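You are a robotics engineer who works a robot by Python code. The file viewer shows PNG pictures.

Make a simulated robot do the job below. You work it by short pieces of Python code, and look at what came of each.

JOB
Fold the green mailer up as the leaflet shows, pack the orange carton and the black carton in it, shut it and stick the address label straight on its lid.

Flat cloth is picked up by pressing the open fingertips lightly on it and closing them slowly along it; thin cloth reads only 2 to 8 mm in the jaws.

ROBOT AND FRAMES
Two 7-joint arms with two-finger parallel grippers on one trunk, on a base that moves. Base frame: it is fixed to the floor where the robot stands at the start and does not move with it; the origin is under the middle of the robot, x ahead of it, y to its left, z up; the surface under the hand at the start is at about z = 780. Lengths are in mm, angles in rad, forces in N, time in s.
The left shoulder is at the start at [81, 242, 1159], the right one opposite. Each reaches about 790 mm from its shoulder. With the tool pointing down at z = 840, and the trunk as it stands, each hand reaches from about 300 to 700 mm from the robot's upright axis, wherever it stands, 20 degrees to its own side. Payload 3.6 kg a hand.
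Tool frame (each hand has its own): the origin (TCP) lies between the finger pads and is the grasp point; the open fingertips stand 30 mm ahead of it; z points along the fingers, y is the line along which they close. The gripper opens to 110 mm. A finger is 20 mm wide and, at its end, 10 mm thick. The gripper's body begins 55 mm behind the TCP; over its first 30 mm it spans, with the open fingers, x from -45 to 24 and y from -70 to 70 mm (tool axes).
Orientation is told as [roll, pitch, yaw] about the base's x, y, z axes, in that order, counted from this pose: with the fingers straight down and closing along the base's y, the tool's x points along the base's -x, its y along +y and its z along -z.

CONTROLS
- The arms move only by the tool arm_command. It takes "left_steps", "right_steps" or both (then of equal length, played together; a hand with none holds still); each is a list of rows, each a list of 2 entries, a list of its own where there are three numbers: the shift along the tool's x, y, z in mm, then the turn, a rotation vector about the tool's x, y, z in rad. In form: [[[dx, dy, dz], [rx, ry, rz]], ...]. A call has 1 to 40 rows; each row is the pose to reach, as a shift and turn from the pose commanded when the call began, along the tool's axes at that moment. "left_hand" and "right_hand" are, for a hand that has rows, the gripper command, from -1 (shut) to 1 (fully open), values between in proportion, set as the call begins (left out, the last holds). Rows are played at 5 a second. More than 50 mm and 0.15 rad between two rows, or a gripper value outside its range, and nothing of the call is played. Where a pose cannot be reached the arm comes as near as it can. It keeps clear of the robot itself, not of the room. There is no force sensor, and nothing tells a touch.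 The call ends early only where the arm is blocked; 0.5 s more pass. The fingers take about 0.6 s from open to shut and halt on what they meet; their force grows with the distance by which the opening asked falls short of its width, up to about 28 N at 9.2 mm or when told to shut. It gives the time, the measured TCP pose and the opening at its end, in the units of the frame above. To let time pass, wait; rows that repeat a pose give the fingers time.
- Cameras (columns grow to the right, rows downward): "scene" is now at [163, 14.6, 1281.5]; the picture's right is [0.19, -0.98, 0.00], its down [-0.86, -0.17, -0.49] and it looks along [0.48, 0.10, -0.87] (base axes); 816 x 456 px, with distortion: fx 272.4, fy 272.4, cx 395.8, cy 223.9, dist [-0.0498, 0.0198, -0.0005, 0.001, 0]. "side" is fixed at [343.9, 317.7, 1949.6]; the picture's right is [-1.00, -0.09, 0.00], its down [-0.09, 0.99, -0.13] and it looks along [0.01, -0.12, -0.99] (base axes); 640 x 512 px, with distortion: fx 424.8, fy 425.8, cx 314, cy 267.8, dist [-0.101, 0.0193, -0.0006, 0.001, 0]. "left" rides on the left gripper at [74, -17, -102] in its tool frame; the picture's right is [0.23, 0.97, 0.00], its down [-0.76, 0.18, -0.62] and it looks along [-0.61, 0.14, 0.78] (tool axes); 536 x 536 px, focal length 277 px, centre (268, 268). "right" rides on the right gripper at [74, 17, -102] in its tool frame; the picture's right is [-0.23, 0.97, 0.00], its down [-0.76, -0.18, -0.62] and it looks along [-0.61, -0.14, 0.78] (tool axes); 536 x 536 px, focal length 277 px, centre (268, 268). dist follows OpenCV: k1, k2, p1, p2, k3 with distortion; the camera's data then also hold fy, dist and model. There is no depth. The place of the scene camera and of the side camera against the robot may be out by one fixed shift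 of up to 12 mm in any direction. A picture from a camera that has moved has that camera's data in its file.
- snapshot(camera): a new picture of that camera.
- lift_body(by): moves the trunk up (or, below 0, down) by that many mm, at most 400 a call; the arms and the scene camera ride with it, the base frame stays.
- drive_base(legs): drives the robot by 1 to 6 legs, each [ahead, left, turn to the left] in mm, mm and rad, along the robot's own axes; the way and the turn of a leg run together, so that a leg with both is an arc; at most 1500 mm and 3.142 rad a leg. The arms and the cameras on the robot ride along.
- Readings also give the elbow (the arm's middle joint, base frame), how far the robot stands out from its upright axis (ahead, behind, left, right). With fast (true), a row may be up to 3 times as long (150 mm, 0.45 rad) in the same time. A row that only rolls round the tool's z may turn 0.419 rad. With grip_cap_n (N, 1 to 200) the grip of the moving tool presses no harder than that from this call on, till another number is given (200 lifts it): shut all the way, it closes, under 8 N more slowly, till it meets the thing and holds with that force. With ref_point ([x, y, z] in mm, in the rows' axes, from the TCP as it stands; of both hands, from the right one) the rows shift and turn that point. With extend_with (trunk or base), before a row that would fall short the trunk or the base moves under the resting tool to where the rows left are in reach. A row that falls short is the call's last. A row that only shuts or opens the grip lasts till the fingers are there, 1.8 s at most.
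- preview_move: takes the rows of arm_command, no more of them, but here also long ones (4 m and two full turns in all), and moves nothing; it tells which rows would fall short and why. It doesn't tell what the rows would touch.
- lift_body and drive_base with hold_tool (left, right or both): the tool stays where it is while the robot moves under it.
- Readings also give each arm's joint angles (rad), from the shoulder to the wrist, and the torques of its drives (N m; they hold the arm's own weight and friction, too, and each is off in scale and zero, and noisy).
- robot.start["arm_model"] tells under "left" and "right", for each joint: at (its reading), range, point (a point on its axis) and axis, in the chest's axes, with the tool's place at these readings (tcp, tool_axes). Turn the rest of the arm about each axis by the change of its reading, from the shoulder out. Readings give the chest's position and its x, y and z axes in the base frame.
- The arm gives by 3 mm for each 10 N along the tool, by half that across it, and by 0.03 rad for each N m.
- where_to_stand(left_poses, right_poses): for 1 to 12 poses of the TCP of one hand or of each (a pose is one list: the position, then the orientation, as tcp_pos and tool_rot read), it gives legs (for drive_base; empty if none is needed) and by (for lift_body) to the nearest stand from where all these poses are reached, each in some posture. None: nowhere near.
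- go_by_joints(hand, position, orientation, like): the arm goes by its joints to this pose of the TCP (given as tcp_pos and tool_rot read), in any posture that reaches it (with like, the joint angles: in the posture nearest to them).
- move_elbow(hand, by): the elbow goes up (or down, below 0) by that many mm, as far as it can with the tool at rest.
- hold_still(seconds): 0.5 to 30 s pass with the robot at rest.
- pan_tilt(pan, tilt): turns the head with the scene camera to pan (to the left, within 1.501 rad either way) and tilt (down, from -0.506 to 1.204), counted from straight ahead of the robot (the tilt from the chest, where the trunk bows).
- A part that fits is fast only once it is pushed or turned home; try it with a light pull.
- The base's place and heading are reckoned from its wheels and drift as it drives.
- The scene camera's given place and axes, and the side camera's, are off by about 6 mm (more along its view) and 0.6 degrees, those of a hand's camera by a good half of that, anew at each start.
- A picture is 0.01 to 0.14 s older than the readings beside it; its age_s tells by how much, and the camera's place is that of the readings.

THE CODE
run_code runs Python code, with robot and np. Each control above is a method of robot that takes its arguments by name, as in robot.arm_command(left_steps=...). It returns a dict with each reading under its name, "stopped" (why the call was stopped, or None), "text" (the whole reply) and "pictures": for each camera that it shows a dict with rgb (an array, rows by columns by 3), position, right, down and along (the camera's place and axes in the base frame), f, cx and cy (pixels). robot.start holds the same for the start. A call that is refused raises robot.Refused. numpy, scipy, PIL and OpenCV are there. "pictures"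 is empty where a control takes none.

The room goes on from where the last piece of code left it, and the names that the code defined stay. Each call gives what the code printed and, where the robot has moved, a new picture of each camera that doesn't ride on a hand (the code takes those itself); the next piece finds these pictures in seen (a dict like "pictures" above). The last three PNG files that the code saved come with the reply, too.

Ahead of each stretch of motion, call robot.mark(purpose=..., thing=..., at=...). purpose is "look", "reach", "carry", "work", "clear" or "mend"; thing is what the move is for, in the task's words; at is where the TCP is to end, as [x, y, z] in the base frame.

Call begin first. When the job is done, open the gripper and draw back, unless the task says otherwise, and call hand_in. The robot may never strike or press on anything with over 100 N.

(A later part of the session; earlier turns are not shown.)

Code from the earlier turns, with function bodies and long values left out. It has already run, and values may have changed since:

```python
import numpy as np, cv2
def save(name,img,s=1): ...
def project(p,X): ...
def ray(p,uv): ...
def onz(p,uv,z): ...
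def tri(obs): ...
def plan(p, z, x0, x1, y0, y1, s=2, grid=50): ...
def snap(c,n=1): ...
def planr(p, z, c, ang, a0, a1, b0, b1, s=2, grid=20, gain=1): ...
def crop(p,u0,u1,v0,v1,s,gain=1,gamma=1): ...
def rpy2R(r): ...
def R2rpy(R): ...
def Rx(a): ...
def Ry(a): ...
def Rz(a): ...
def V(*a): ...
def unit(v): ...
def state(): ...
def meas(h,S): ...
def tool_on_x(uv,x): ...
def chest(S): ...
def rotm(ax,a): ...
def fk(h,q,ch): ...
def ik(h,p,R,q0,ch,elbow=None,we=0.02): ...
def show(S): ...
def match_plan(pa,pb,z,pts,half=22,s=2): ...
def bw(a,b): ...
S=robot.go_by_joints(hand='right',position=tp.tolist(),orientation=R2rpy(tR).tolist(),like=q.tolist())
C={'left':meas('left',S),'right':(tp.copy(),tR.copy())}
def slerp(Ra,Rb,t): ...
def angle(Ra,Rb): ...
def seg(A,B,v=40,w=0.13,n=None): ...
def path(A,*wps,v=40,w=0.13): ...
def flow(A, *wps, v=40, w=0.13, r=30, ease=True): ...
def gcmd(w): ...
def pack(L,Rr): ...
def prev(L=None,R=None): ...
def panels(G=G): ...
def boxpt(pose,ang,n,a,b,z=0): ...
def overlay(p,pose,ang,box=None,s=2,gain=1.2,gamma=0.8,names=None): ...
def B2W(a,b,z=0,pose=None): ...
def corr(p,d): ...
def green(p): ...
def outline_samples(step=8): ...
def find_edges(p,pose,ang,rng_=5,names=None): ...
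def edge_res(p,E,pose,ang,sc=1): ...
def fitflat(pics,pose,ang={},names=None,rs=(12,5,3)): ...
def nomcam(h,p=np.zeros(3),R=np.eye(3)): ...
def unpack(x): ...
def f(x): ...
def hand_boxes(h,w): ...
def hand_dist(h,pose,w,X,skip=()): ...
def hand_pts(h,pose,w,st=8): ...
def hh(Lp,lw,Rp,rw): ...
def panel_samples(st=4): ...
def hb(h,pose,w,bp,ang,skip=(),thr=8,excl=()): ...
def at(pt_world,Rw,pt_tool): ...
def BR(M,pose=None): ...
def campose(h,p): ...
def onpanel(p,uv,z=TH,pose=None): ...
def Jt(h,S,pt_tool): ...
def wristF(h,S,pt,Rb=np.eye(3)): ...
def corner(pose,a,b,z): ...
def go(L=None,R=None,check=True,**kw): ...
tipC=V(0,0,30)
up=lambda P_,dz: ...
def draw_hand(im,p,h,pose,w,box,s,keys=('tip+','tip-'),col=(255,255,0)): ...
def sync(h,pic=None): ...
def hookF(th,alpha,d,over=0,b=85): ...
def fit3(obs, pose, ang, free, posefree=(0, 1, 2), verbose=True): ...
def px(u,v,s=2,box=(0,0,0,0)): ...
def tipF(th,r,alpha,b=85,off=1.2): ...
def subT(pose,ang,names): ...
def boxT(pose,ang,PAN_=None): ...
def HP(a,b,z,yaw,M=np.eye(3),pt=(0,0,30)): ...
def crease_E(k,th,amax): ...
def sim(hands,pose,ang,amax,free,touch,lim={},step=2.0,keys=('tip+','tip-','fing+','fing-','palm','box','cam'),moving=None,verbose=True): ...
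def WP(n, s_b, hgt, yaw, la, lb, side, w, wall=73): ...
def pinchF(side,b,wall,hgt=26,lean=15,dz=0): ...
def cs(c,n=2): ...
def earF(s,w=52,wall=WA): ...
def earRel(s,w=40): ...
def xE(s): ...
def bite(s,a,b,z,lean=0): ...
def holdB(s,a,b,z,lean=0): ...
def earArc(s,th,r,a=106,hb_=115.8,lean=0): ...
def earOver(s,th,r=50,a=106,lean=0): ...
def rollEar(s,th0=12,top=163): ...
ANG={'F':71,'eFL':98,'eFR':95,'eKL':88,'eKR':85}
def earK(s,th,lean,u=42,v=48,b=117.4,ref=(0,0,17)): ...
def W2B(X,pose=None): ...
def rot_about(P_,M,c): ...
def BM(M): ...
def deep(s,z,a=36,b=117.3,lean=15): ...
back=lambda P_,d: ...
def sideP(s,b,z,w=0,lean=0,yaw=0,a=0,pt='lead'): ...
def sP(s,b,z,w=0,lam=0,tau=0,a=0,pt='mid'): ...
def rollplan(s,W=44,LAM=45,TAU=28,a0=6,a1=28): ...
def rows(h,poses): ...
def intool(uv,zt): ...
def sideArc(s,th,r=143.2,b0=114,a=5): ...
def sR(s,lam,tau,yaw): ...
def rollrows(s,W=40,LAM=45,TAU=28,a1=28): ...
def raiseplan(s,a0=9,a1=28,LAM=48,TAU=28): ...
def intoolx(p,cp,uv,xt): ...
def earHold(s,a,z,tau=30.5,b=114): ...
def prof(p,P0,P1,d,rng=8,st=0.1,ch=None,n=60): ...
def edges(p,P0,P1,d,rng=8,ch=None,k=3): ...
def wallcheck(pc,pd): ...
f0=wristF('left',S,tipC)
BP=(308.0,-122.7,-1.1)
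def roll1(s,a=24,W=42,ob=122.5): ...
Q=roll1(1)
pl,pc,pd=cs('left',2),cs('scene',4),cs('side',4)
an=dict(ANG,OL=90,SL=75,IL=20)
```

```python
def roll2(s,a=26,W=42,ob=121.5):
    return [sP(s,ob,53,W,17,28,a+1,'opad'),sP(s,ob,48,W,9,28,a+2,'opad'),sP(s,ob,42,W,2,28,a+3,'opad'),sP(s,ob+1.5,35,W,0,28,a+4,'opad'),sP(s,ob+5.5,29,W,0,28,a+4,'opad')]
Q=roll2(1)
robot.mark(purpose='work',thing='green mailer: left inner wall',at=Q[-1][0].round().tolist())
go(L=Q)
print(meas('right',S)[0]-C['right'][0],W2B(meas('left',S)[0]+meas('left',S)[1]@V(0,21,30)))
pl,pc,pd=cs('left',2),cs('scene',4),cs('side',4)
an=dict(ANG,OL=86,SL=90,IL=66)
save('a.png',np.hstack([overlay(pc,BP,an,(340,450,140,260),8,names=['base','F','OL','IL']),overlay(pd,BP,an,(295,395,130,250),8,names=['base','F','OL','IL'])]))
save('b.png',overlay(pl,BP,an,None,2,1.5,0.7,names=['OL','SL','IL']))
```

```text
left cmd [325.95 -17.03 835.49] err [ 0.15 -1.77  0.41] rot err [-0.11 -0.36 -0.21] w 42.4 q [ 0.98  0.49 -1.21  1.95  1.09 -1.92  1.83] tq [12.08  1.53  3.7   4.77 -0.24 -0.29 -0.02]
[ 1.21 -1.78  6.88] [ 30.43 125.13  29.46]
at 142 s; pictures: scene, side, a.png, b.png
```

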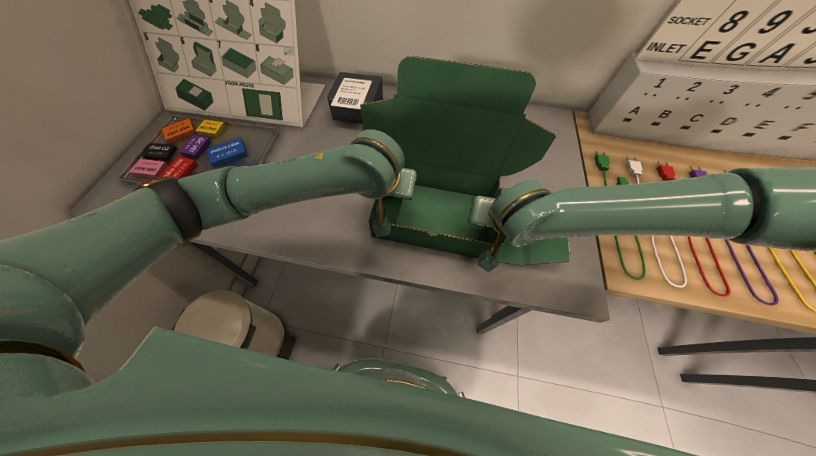

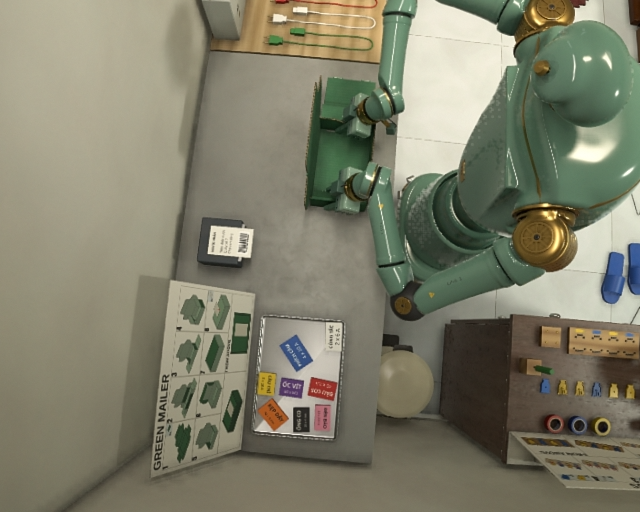

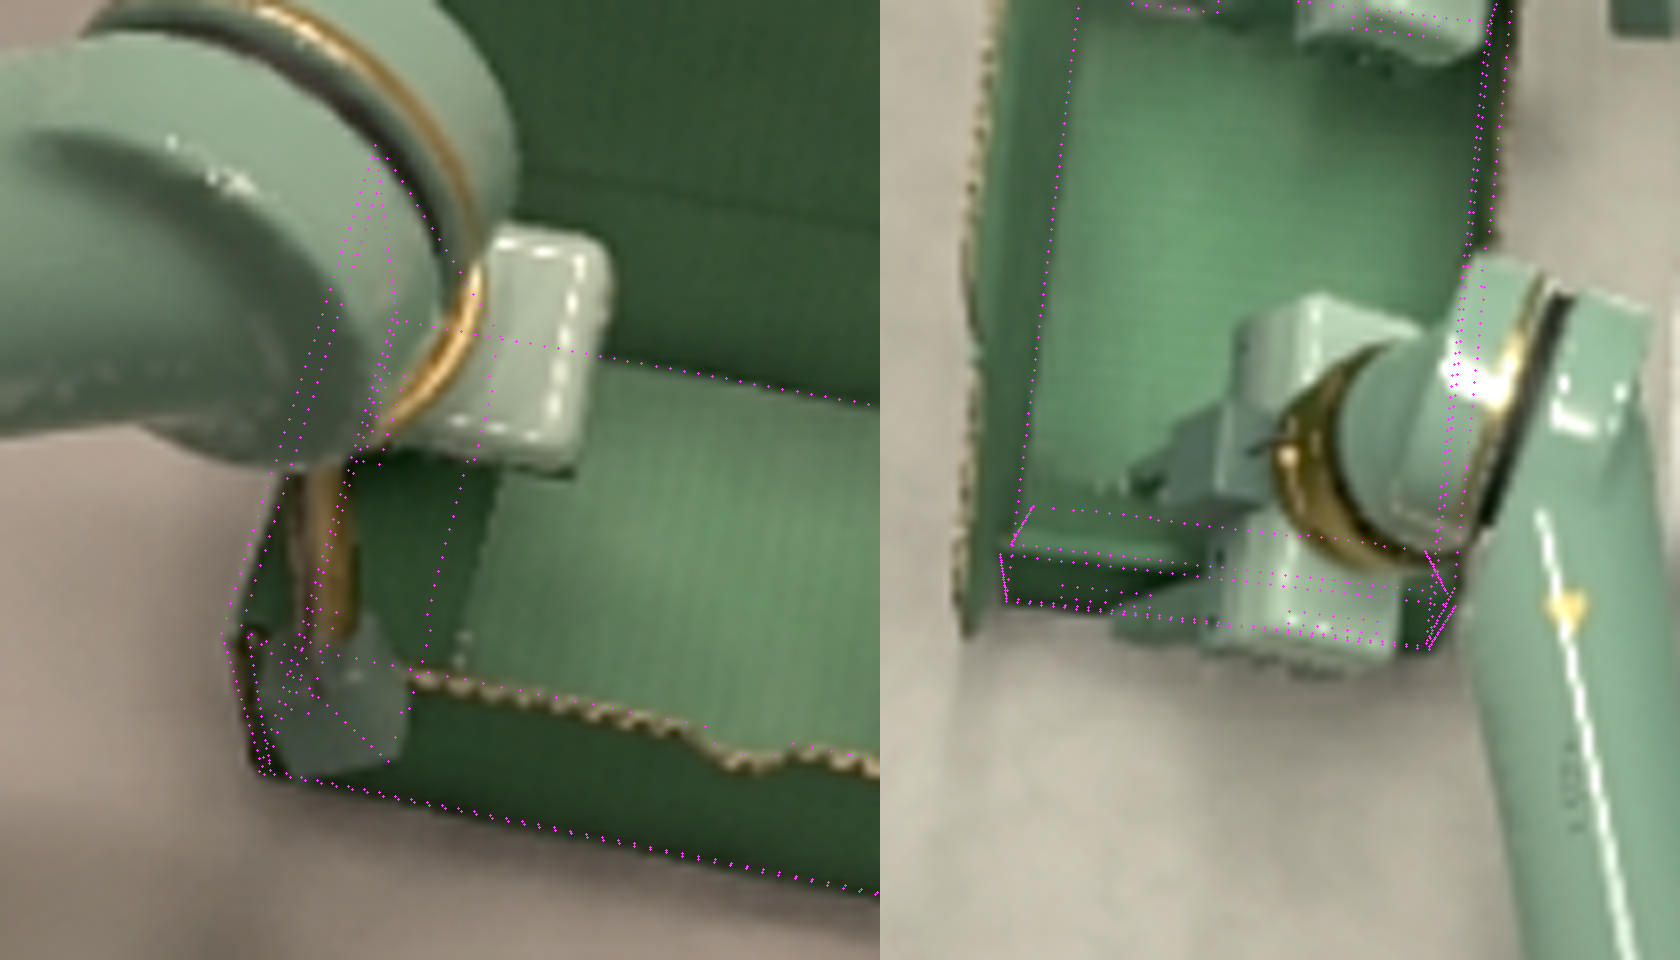

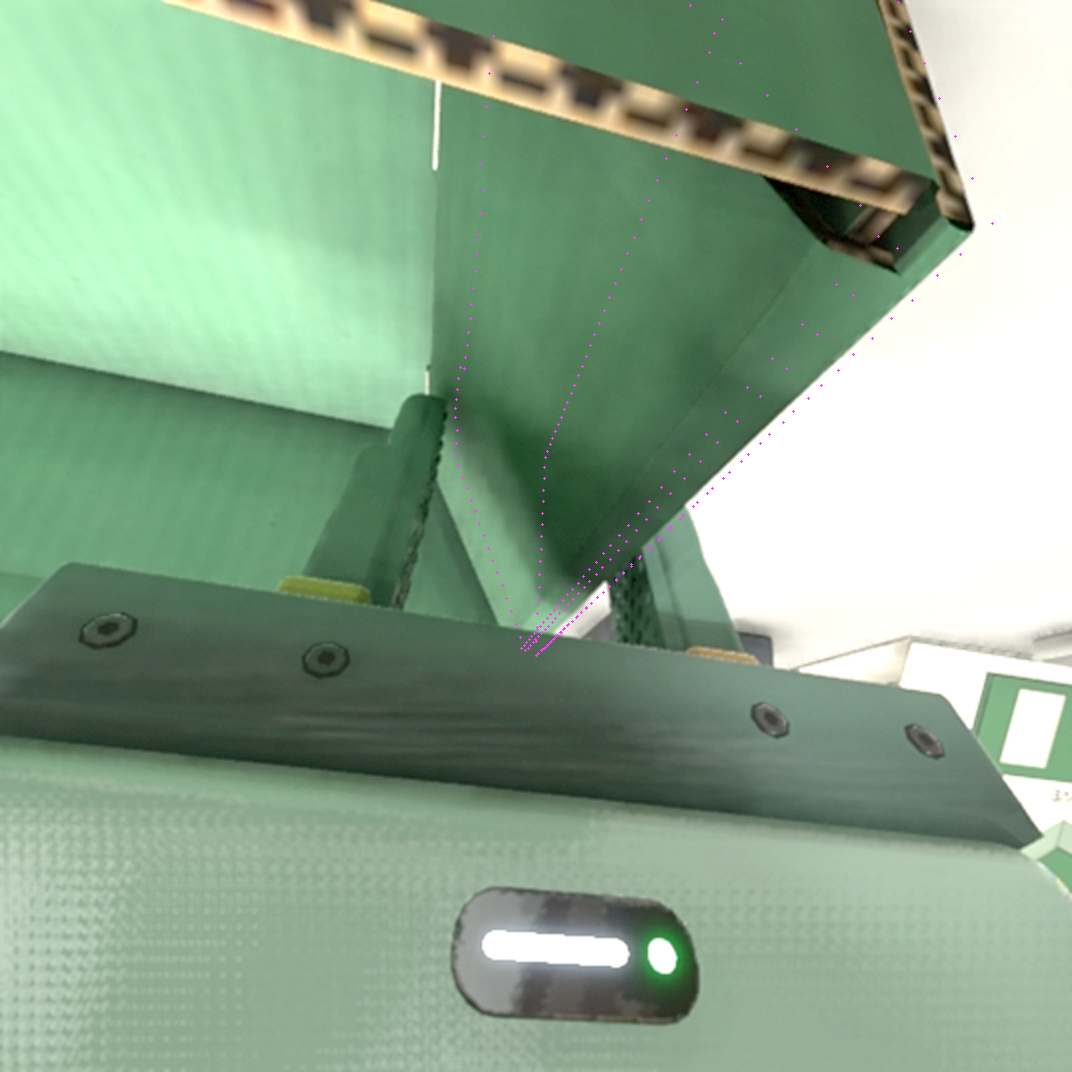

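```python
Q=[sP(1,112,24,0,0,28,30),sP(1,113,22,0,0,28,30)]
robot.mark(purpose='work',thing='green mailer: left inner wall',at=Q[-1][0].round().tolist())
go(L=Q,lw=24)
pl0=cs('left',1); print(meas('right',S)[0]-C['right'][0])
Q=[sP(1,116,19,0,0,28,30)]*2
go(L=Q,lw=0)
print(meas('right',S)[0]-C['right'][0],W2B(meas('left',S)[0]+meas('left',S)[1]@tipC)); print(S['text'][:300])
pl,pc,pd=cs('left',2),cs('scene',4),cs('side',4)
an=dict(ANG,OL=90,SL=90,IL=90)
save('a.png',np.hstack([overlay(pc,BP,an,(340,450,140,260),8,names=['base','F','OL','IL']),overlay(pd,BP,an,(295,395,130,250),8,names=['base','F','OL','IL'])]))
save('b.png',np.hstack([crop(pl0,150,500,0,350,2.7,1.5,0.7),crop(pl,150,500,0,350,2.7,1.5,0.7)]))
```

```text
left cmd [326.08 -10.03 828.49] err [-0.18 -3.37  3.31] rot err [-0.76 -0.29 -0.34] w 26.1 q [ 0.97  0.51 -1.21  1.95  1.07 -1.88  1.8 ] tq [ 8.23  5.52  2.04 -0.03 -0.22 -1.54 -0.08]
[ 1.21 -1.68  6.88]
left cmd [326.14  -7.03 825.49] err [-0.44 -4.97  7.21] rot err [-1.83 -0.74 -0.4 ] w 21.0 q [ 0.96  0.53 -1.2   1.96  1.06 -1.85  1.79] tq [ 4.77  5.66  0.5  -1.4   0.36 -1.87 -0.31]
[ 1.21 -1.68  6.88] [ 30.01 110.09  26.42]
time_s: 143.1
left_tcp_pos: [325.7, -12.0, 832.7]
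left_tool_rot: [-0.036, -0.502, -0.009]
left_width: 21.0
left_joint angles: [0.962, 0.529, -1.201, 1.962, 1.058, -1.852, 1.794]
left_joint torques: [4.77, 5.66, 0.5, -1.4, 0.36, -1.87, -0.31]
left_elbow: [123.7, 263.1, 968.4]
right_tcp_pos: [313.4, -
at 143 s; pictures: scene, side, a.png, b.png
```

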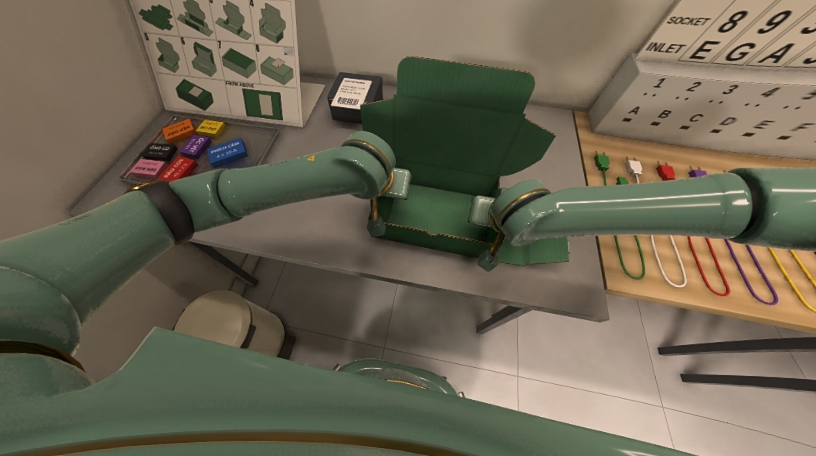

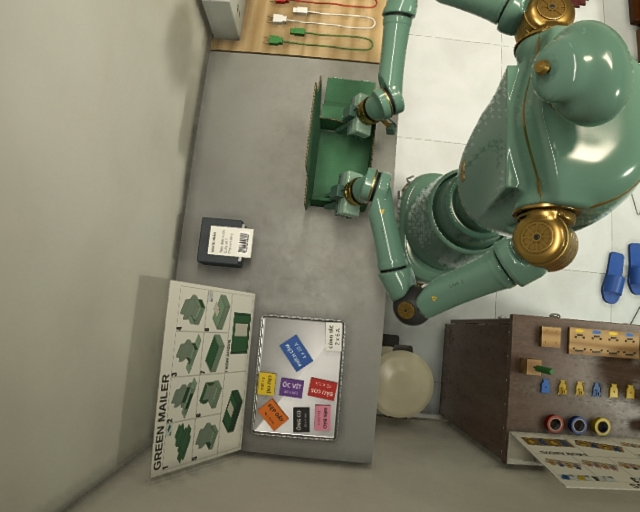

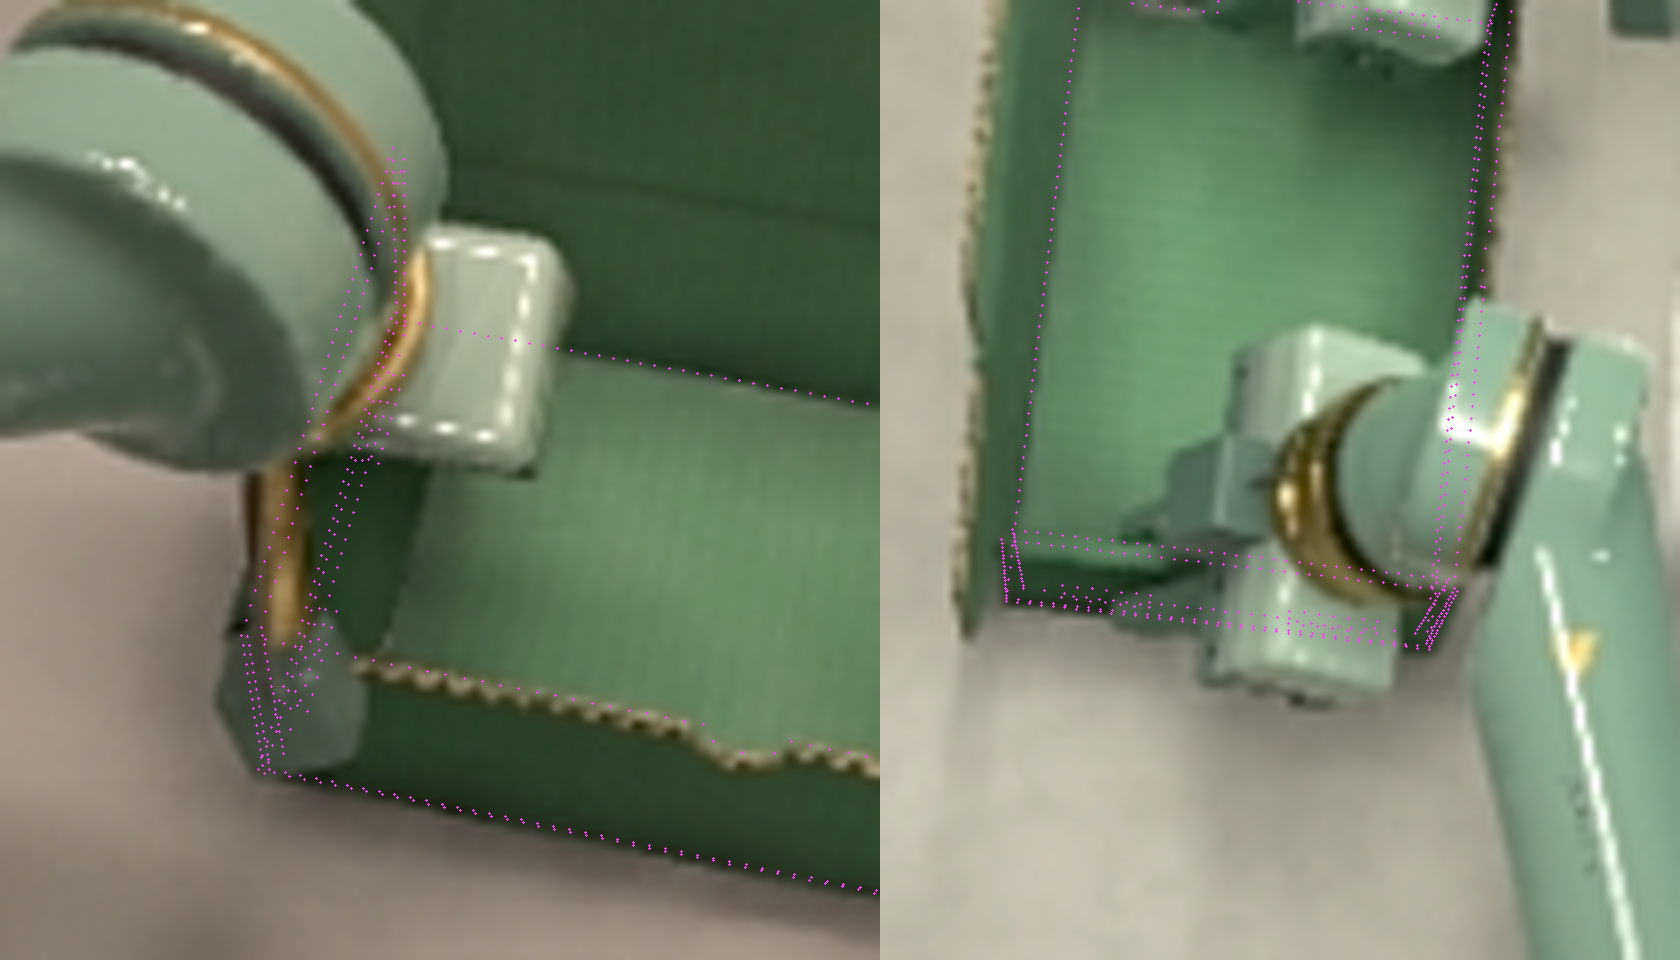

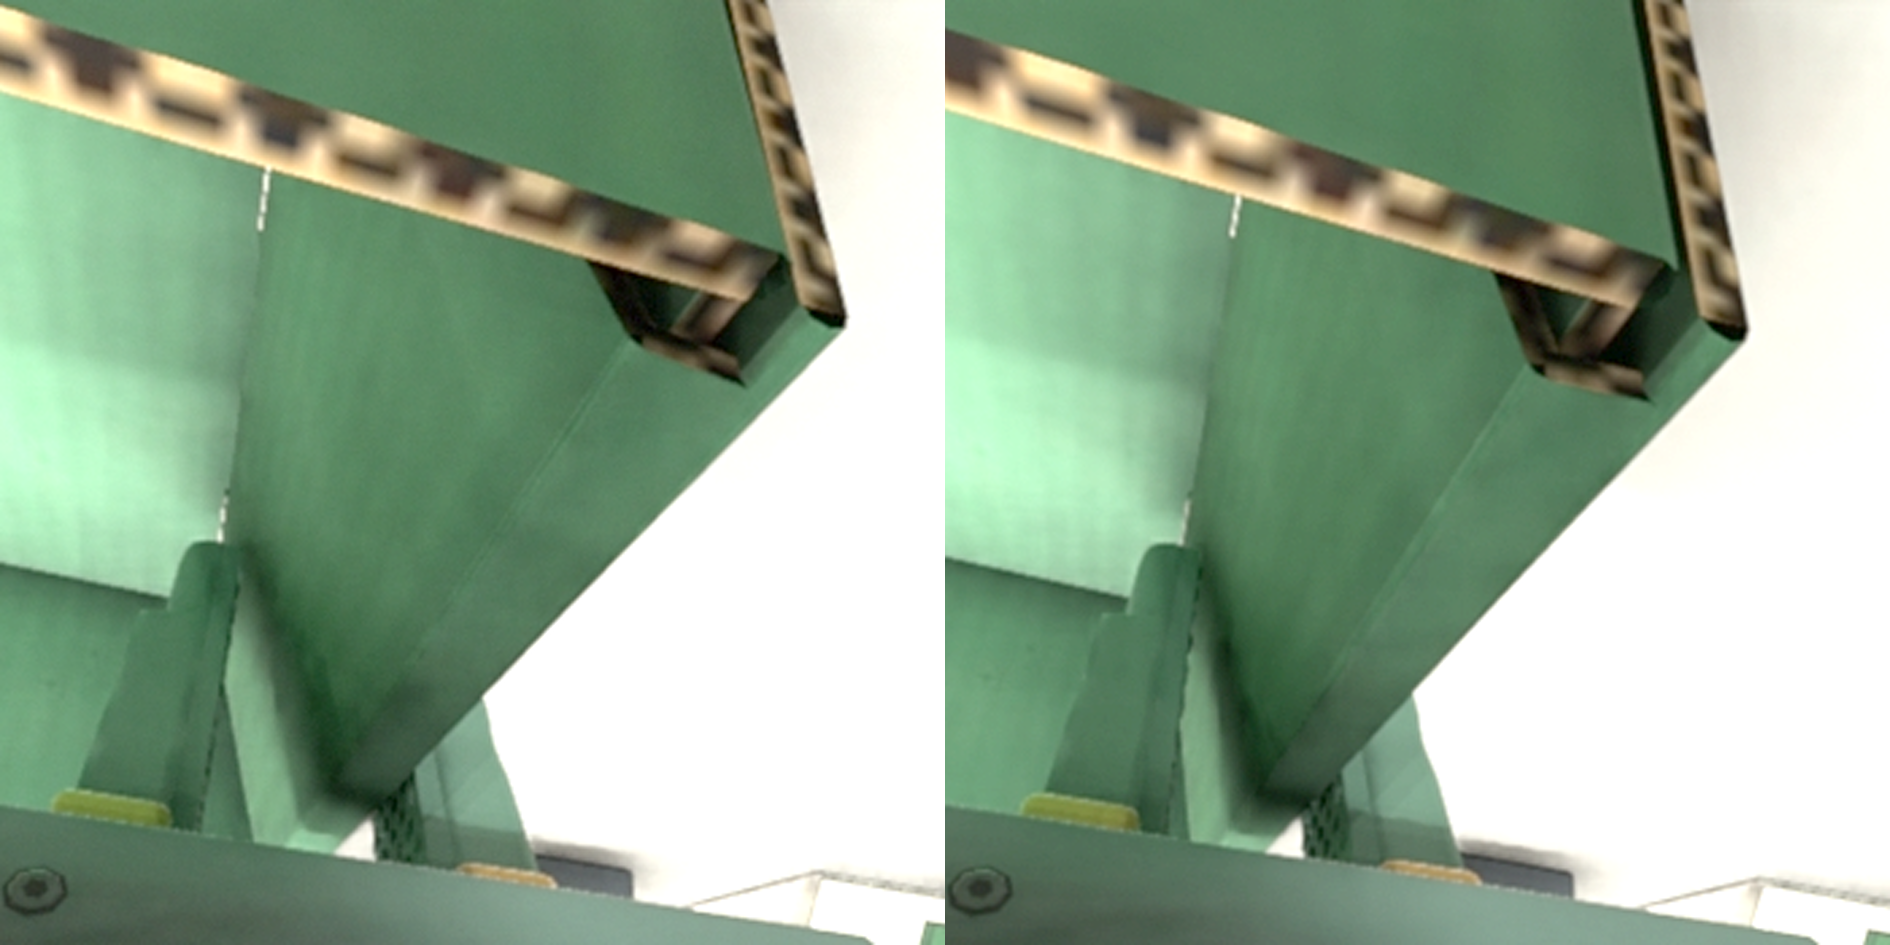

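```python
Q=[sP(1,116,26,0,0,28,30),sP(1,116,28,0,0,28,30)]
robot.mark(purpose='work',thing='green mailer: left inner wall',at=Q[-1][0].round().tolist())
go(L=Q)
print(meas('right',S)[0]-C['right'][0],W2B(meas('left',S)[0]+meas('left',S)[1]@tipC))
pl,pc,pd=cs('left',2),cs('scene',4),cs('side',4)
save('a.png',np.hstack([overlay(pc,BP,an,(340,450,140,260),8,names=['base','F','OL','IL']),overlay(pd,BP,an,(295,395,130,250),8,names=['base','F','OL','IL'])]))
save('b.png',overlay(pl,BP,an,(150,520,0,350),3.5,1.5,0.7,names=['OL','SL','IL','base']))
```

```text
left cmd [326.14  -7.03 834.49] err [-1.04  0.83  0.21] rot err [-0.41 -0.53 -0.15] w 8.8 q [ 0.97  0.53 -1.2   1.97  1.08 -1.9   1.81] tq [12.54  0.14  3.72  5.42  0.07  0.27  0.03]
[ 2.11 -0.48  7.38] [ 29.19 116.58  28.34]
at 144 s; pictures: scene, side, a.png, b.png
```

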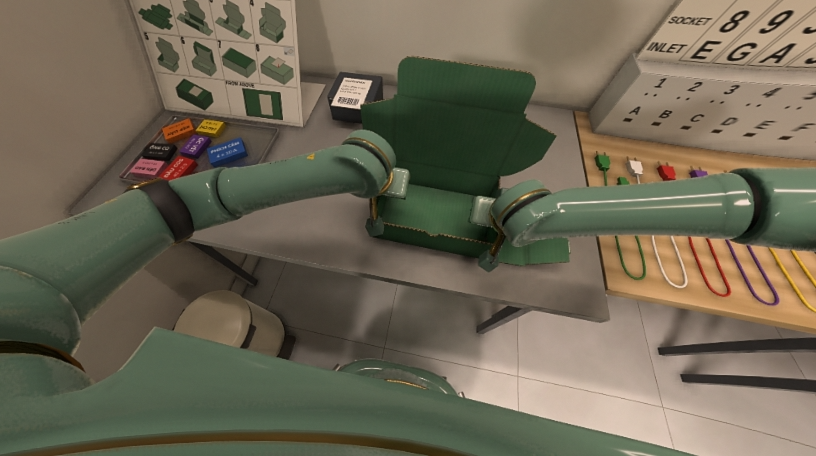

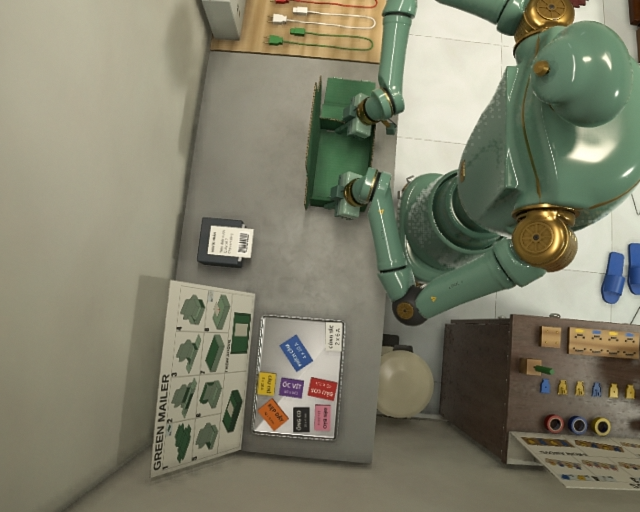

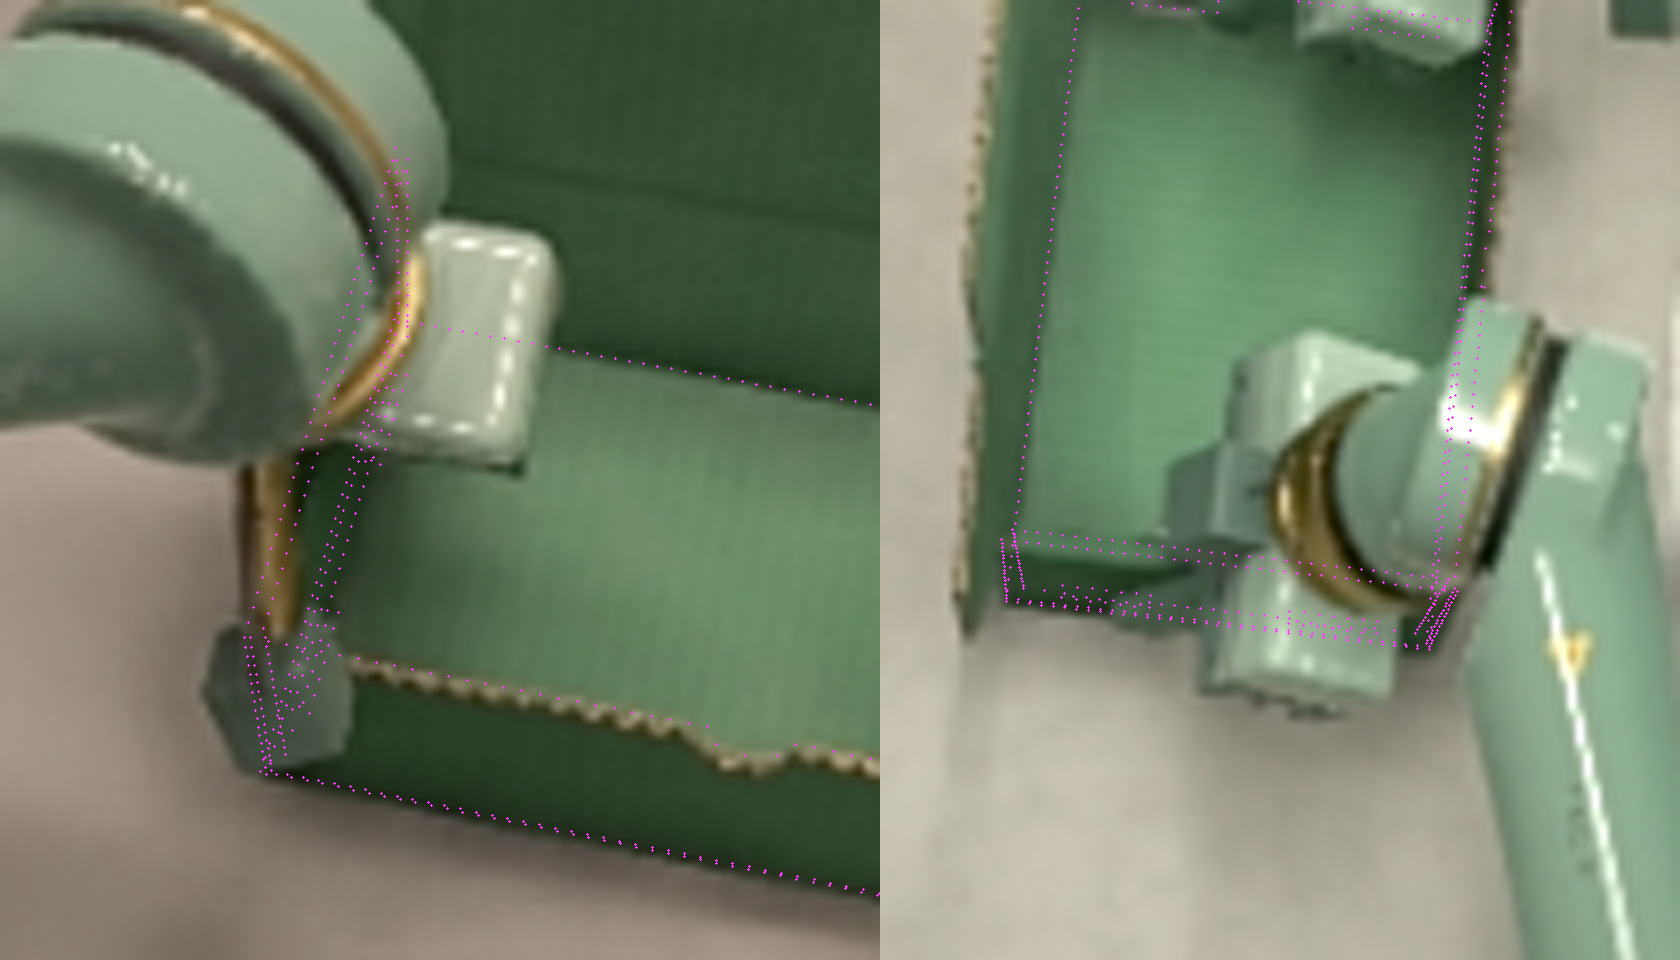

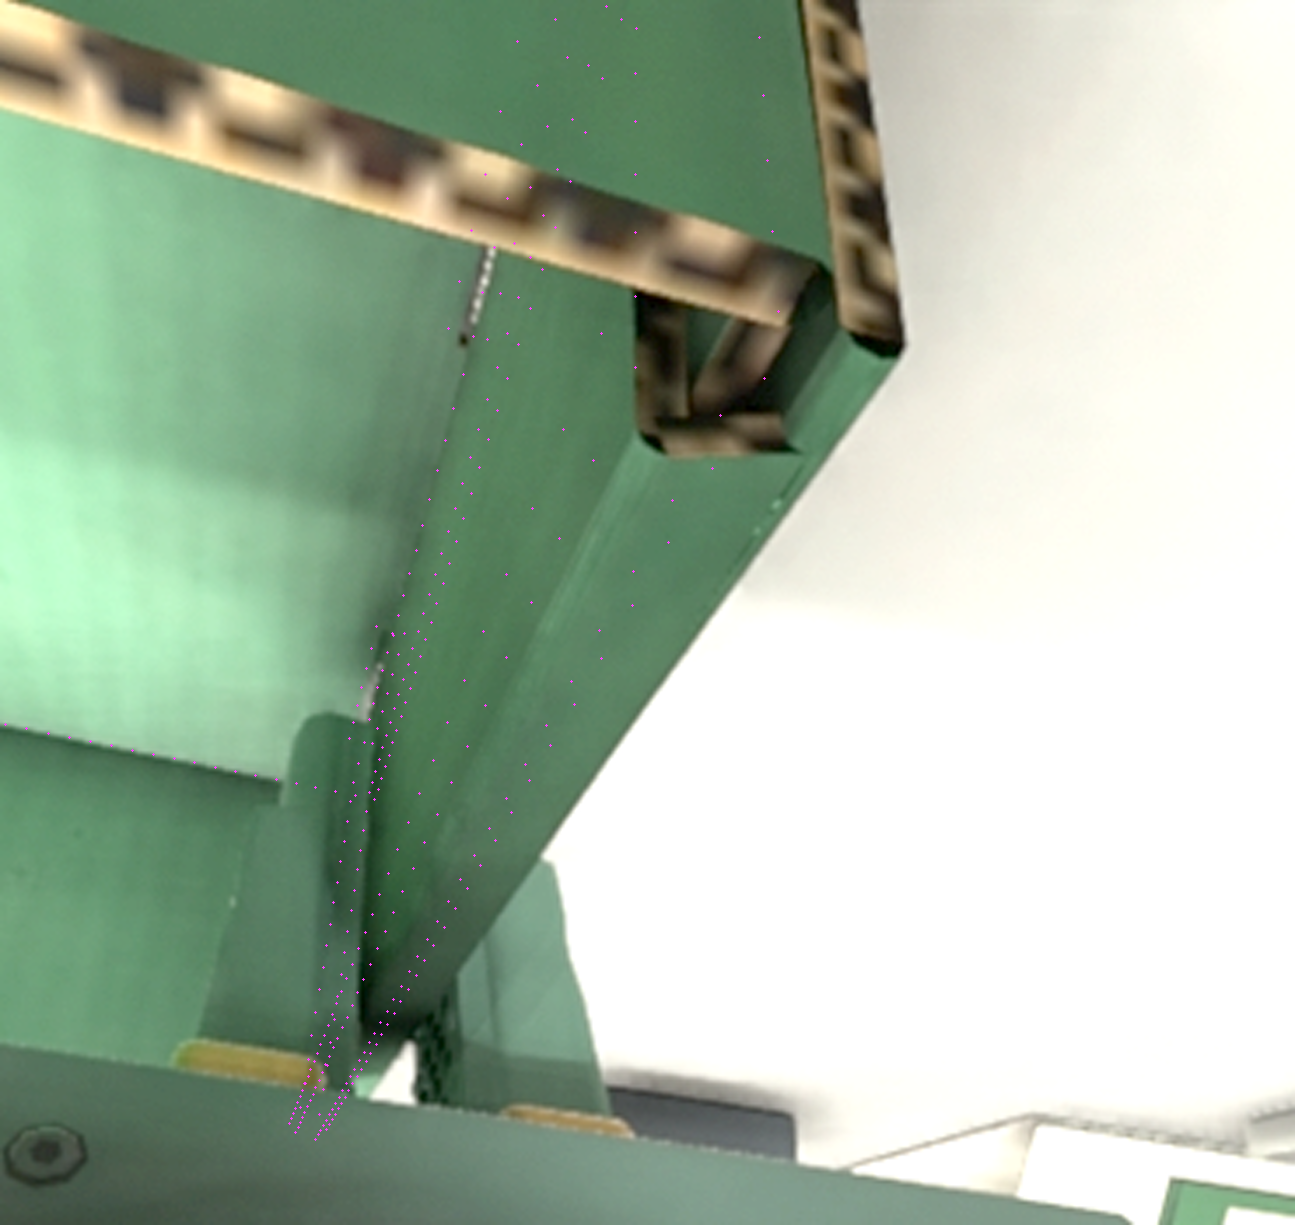

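```python
Q=[sP(1,116,z_,0,0,28,30) for z_ in (19,11,6,3.5,3.5)]
robot.mark(purpose='work',thing='green mailer: left tabs',at=Q[-1][0].round().tolist())
go(L=Q,lw=0,grip_cap_n=7)
m=meas('left',S)
print(meas('right',S)[0]-C['right'][0],W2B(m[0]+m[1]@tipC),W2B(m[0]+m[1]@V(24,0,-55)),S['right_width'])
pl=cs('left',2)
save('b.png',crop(pl,150,536,100,420,3.5,1.5,0.7))
```

```text
left cmd [326.14  -7.03 809.99] err [0.86 0.13 5.41] rot err [ 0.05  0.15 -0.02] w 9.8 q [ 0.95  0.52 -1.21  1.92  1.03 -1.84  1.77] tq [ 5.71 -0.28  0.73  2.27  0.51  0.82  0.08]
[ 2.11 -0.48  7.38] [ 30.79 116.16   8.87] [-30.14 116.13  72.82] 2.7
at 145 s; pictures: scene, side, b.png
```

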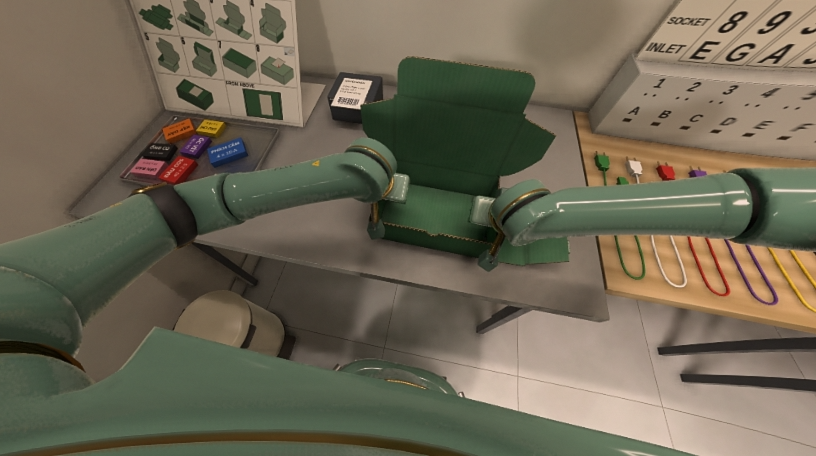

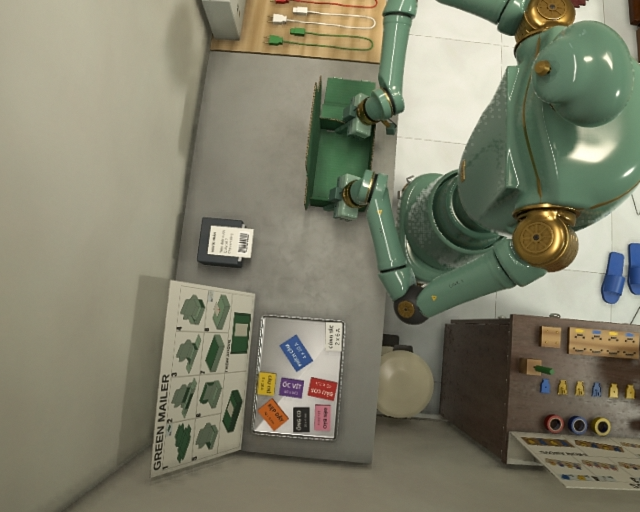

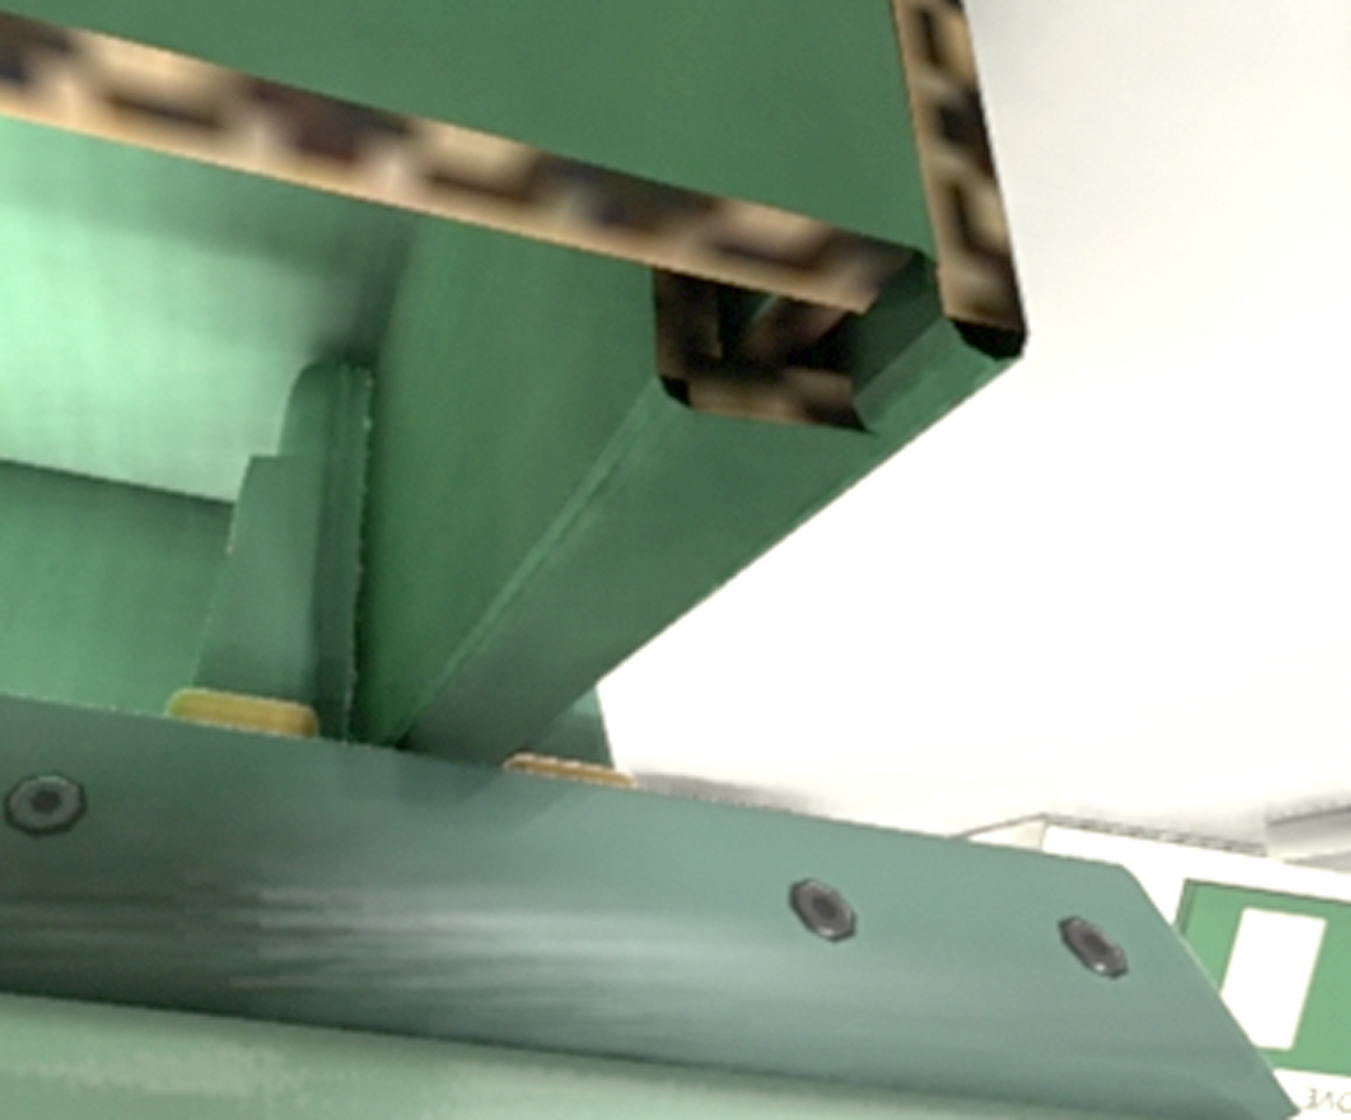

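```python
Q=[sP(1,116,1.2,0,0,28,30)]
robot.mark(purpose='work',thing='green mailer: left tabs',at=Q[-1][0].round().tolist())
go(L=Q)
go(L=Q*2,lw=0,grip_cap_n=200)
m=meas('left',S); print(W2B(m[0]+m[1]@tipC),W2B(m[0]+m[1]@V(24,0,-55)))
pl0=cs('left',2)
Q=[sP(1,116,8,0,0,28,30),sP(1,115,15,0,0,28,30)]
go(L=Q,lw=24)
pl,pc,pd=cs('left',2),cs('scene',4),cs('side',4)
save('b.png',np.hstack([crop(pl0,200,480,100,380,3.3,1.5,0.7),crop(pl,200,480,100,380,3.3,1.5,0.7)]))
save('a.png',np.hstack([crop(pc,340,450,140,260,8,1.3,0.8),crop(pd,295,395,130,250,8,1.3,0.8)]))
```

```text
left cmd [326.14  -7.03 807.69] err [0.76 0.23 7.51] rot err [0.05 0.21 0.1 ] w 9.5 q [ 0.95  0.52 -1.21  1.92  1.04 -1.84  1.77] tq [ 2.72  0.22 -0.54  0.59  0.95  1.08  0.02]
left cmd [326.14  -7.03 807.69] err [0.66 0.03 7.31] rot err [ 0.31  0.21 -0.06] w 9.3 q [ 0.95  0.52 -1.21  1.91  1.04 -1.85  1.77] tq [ 3.98  0.32 -0.35  1.08  0.85  1.11 -0.01]
[ 30.56 116.17   8.46] [-30.3  115.89  72.47]
left cmd [326.12  -8.03 821.49] err [-0.22 -1.27 -1.59] rot err [-0.1  -0.13 -0.04] w 23.8 q [ 0.95  0.52 -1.21  1.93  1.04 -1.87  1.79] tq [12.66  0.3   3.88  5.68 -0.31  0.    0.02]
at 147 s; pictures: scene, side, b.png, a.png
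```

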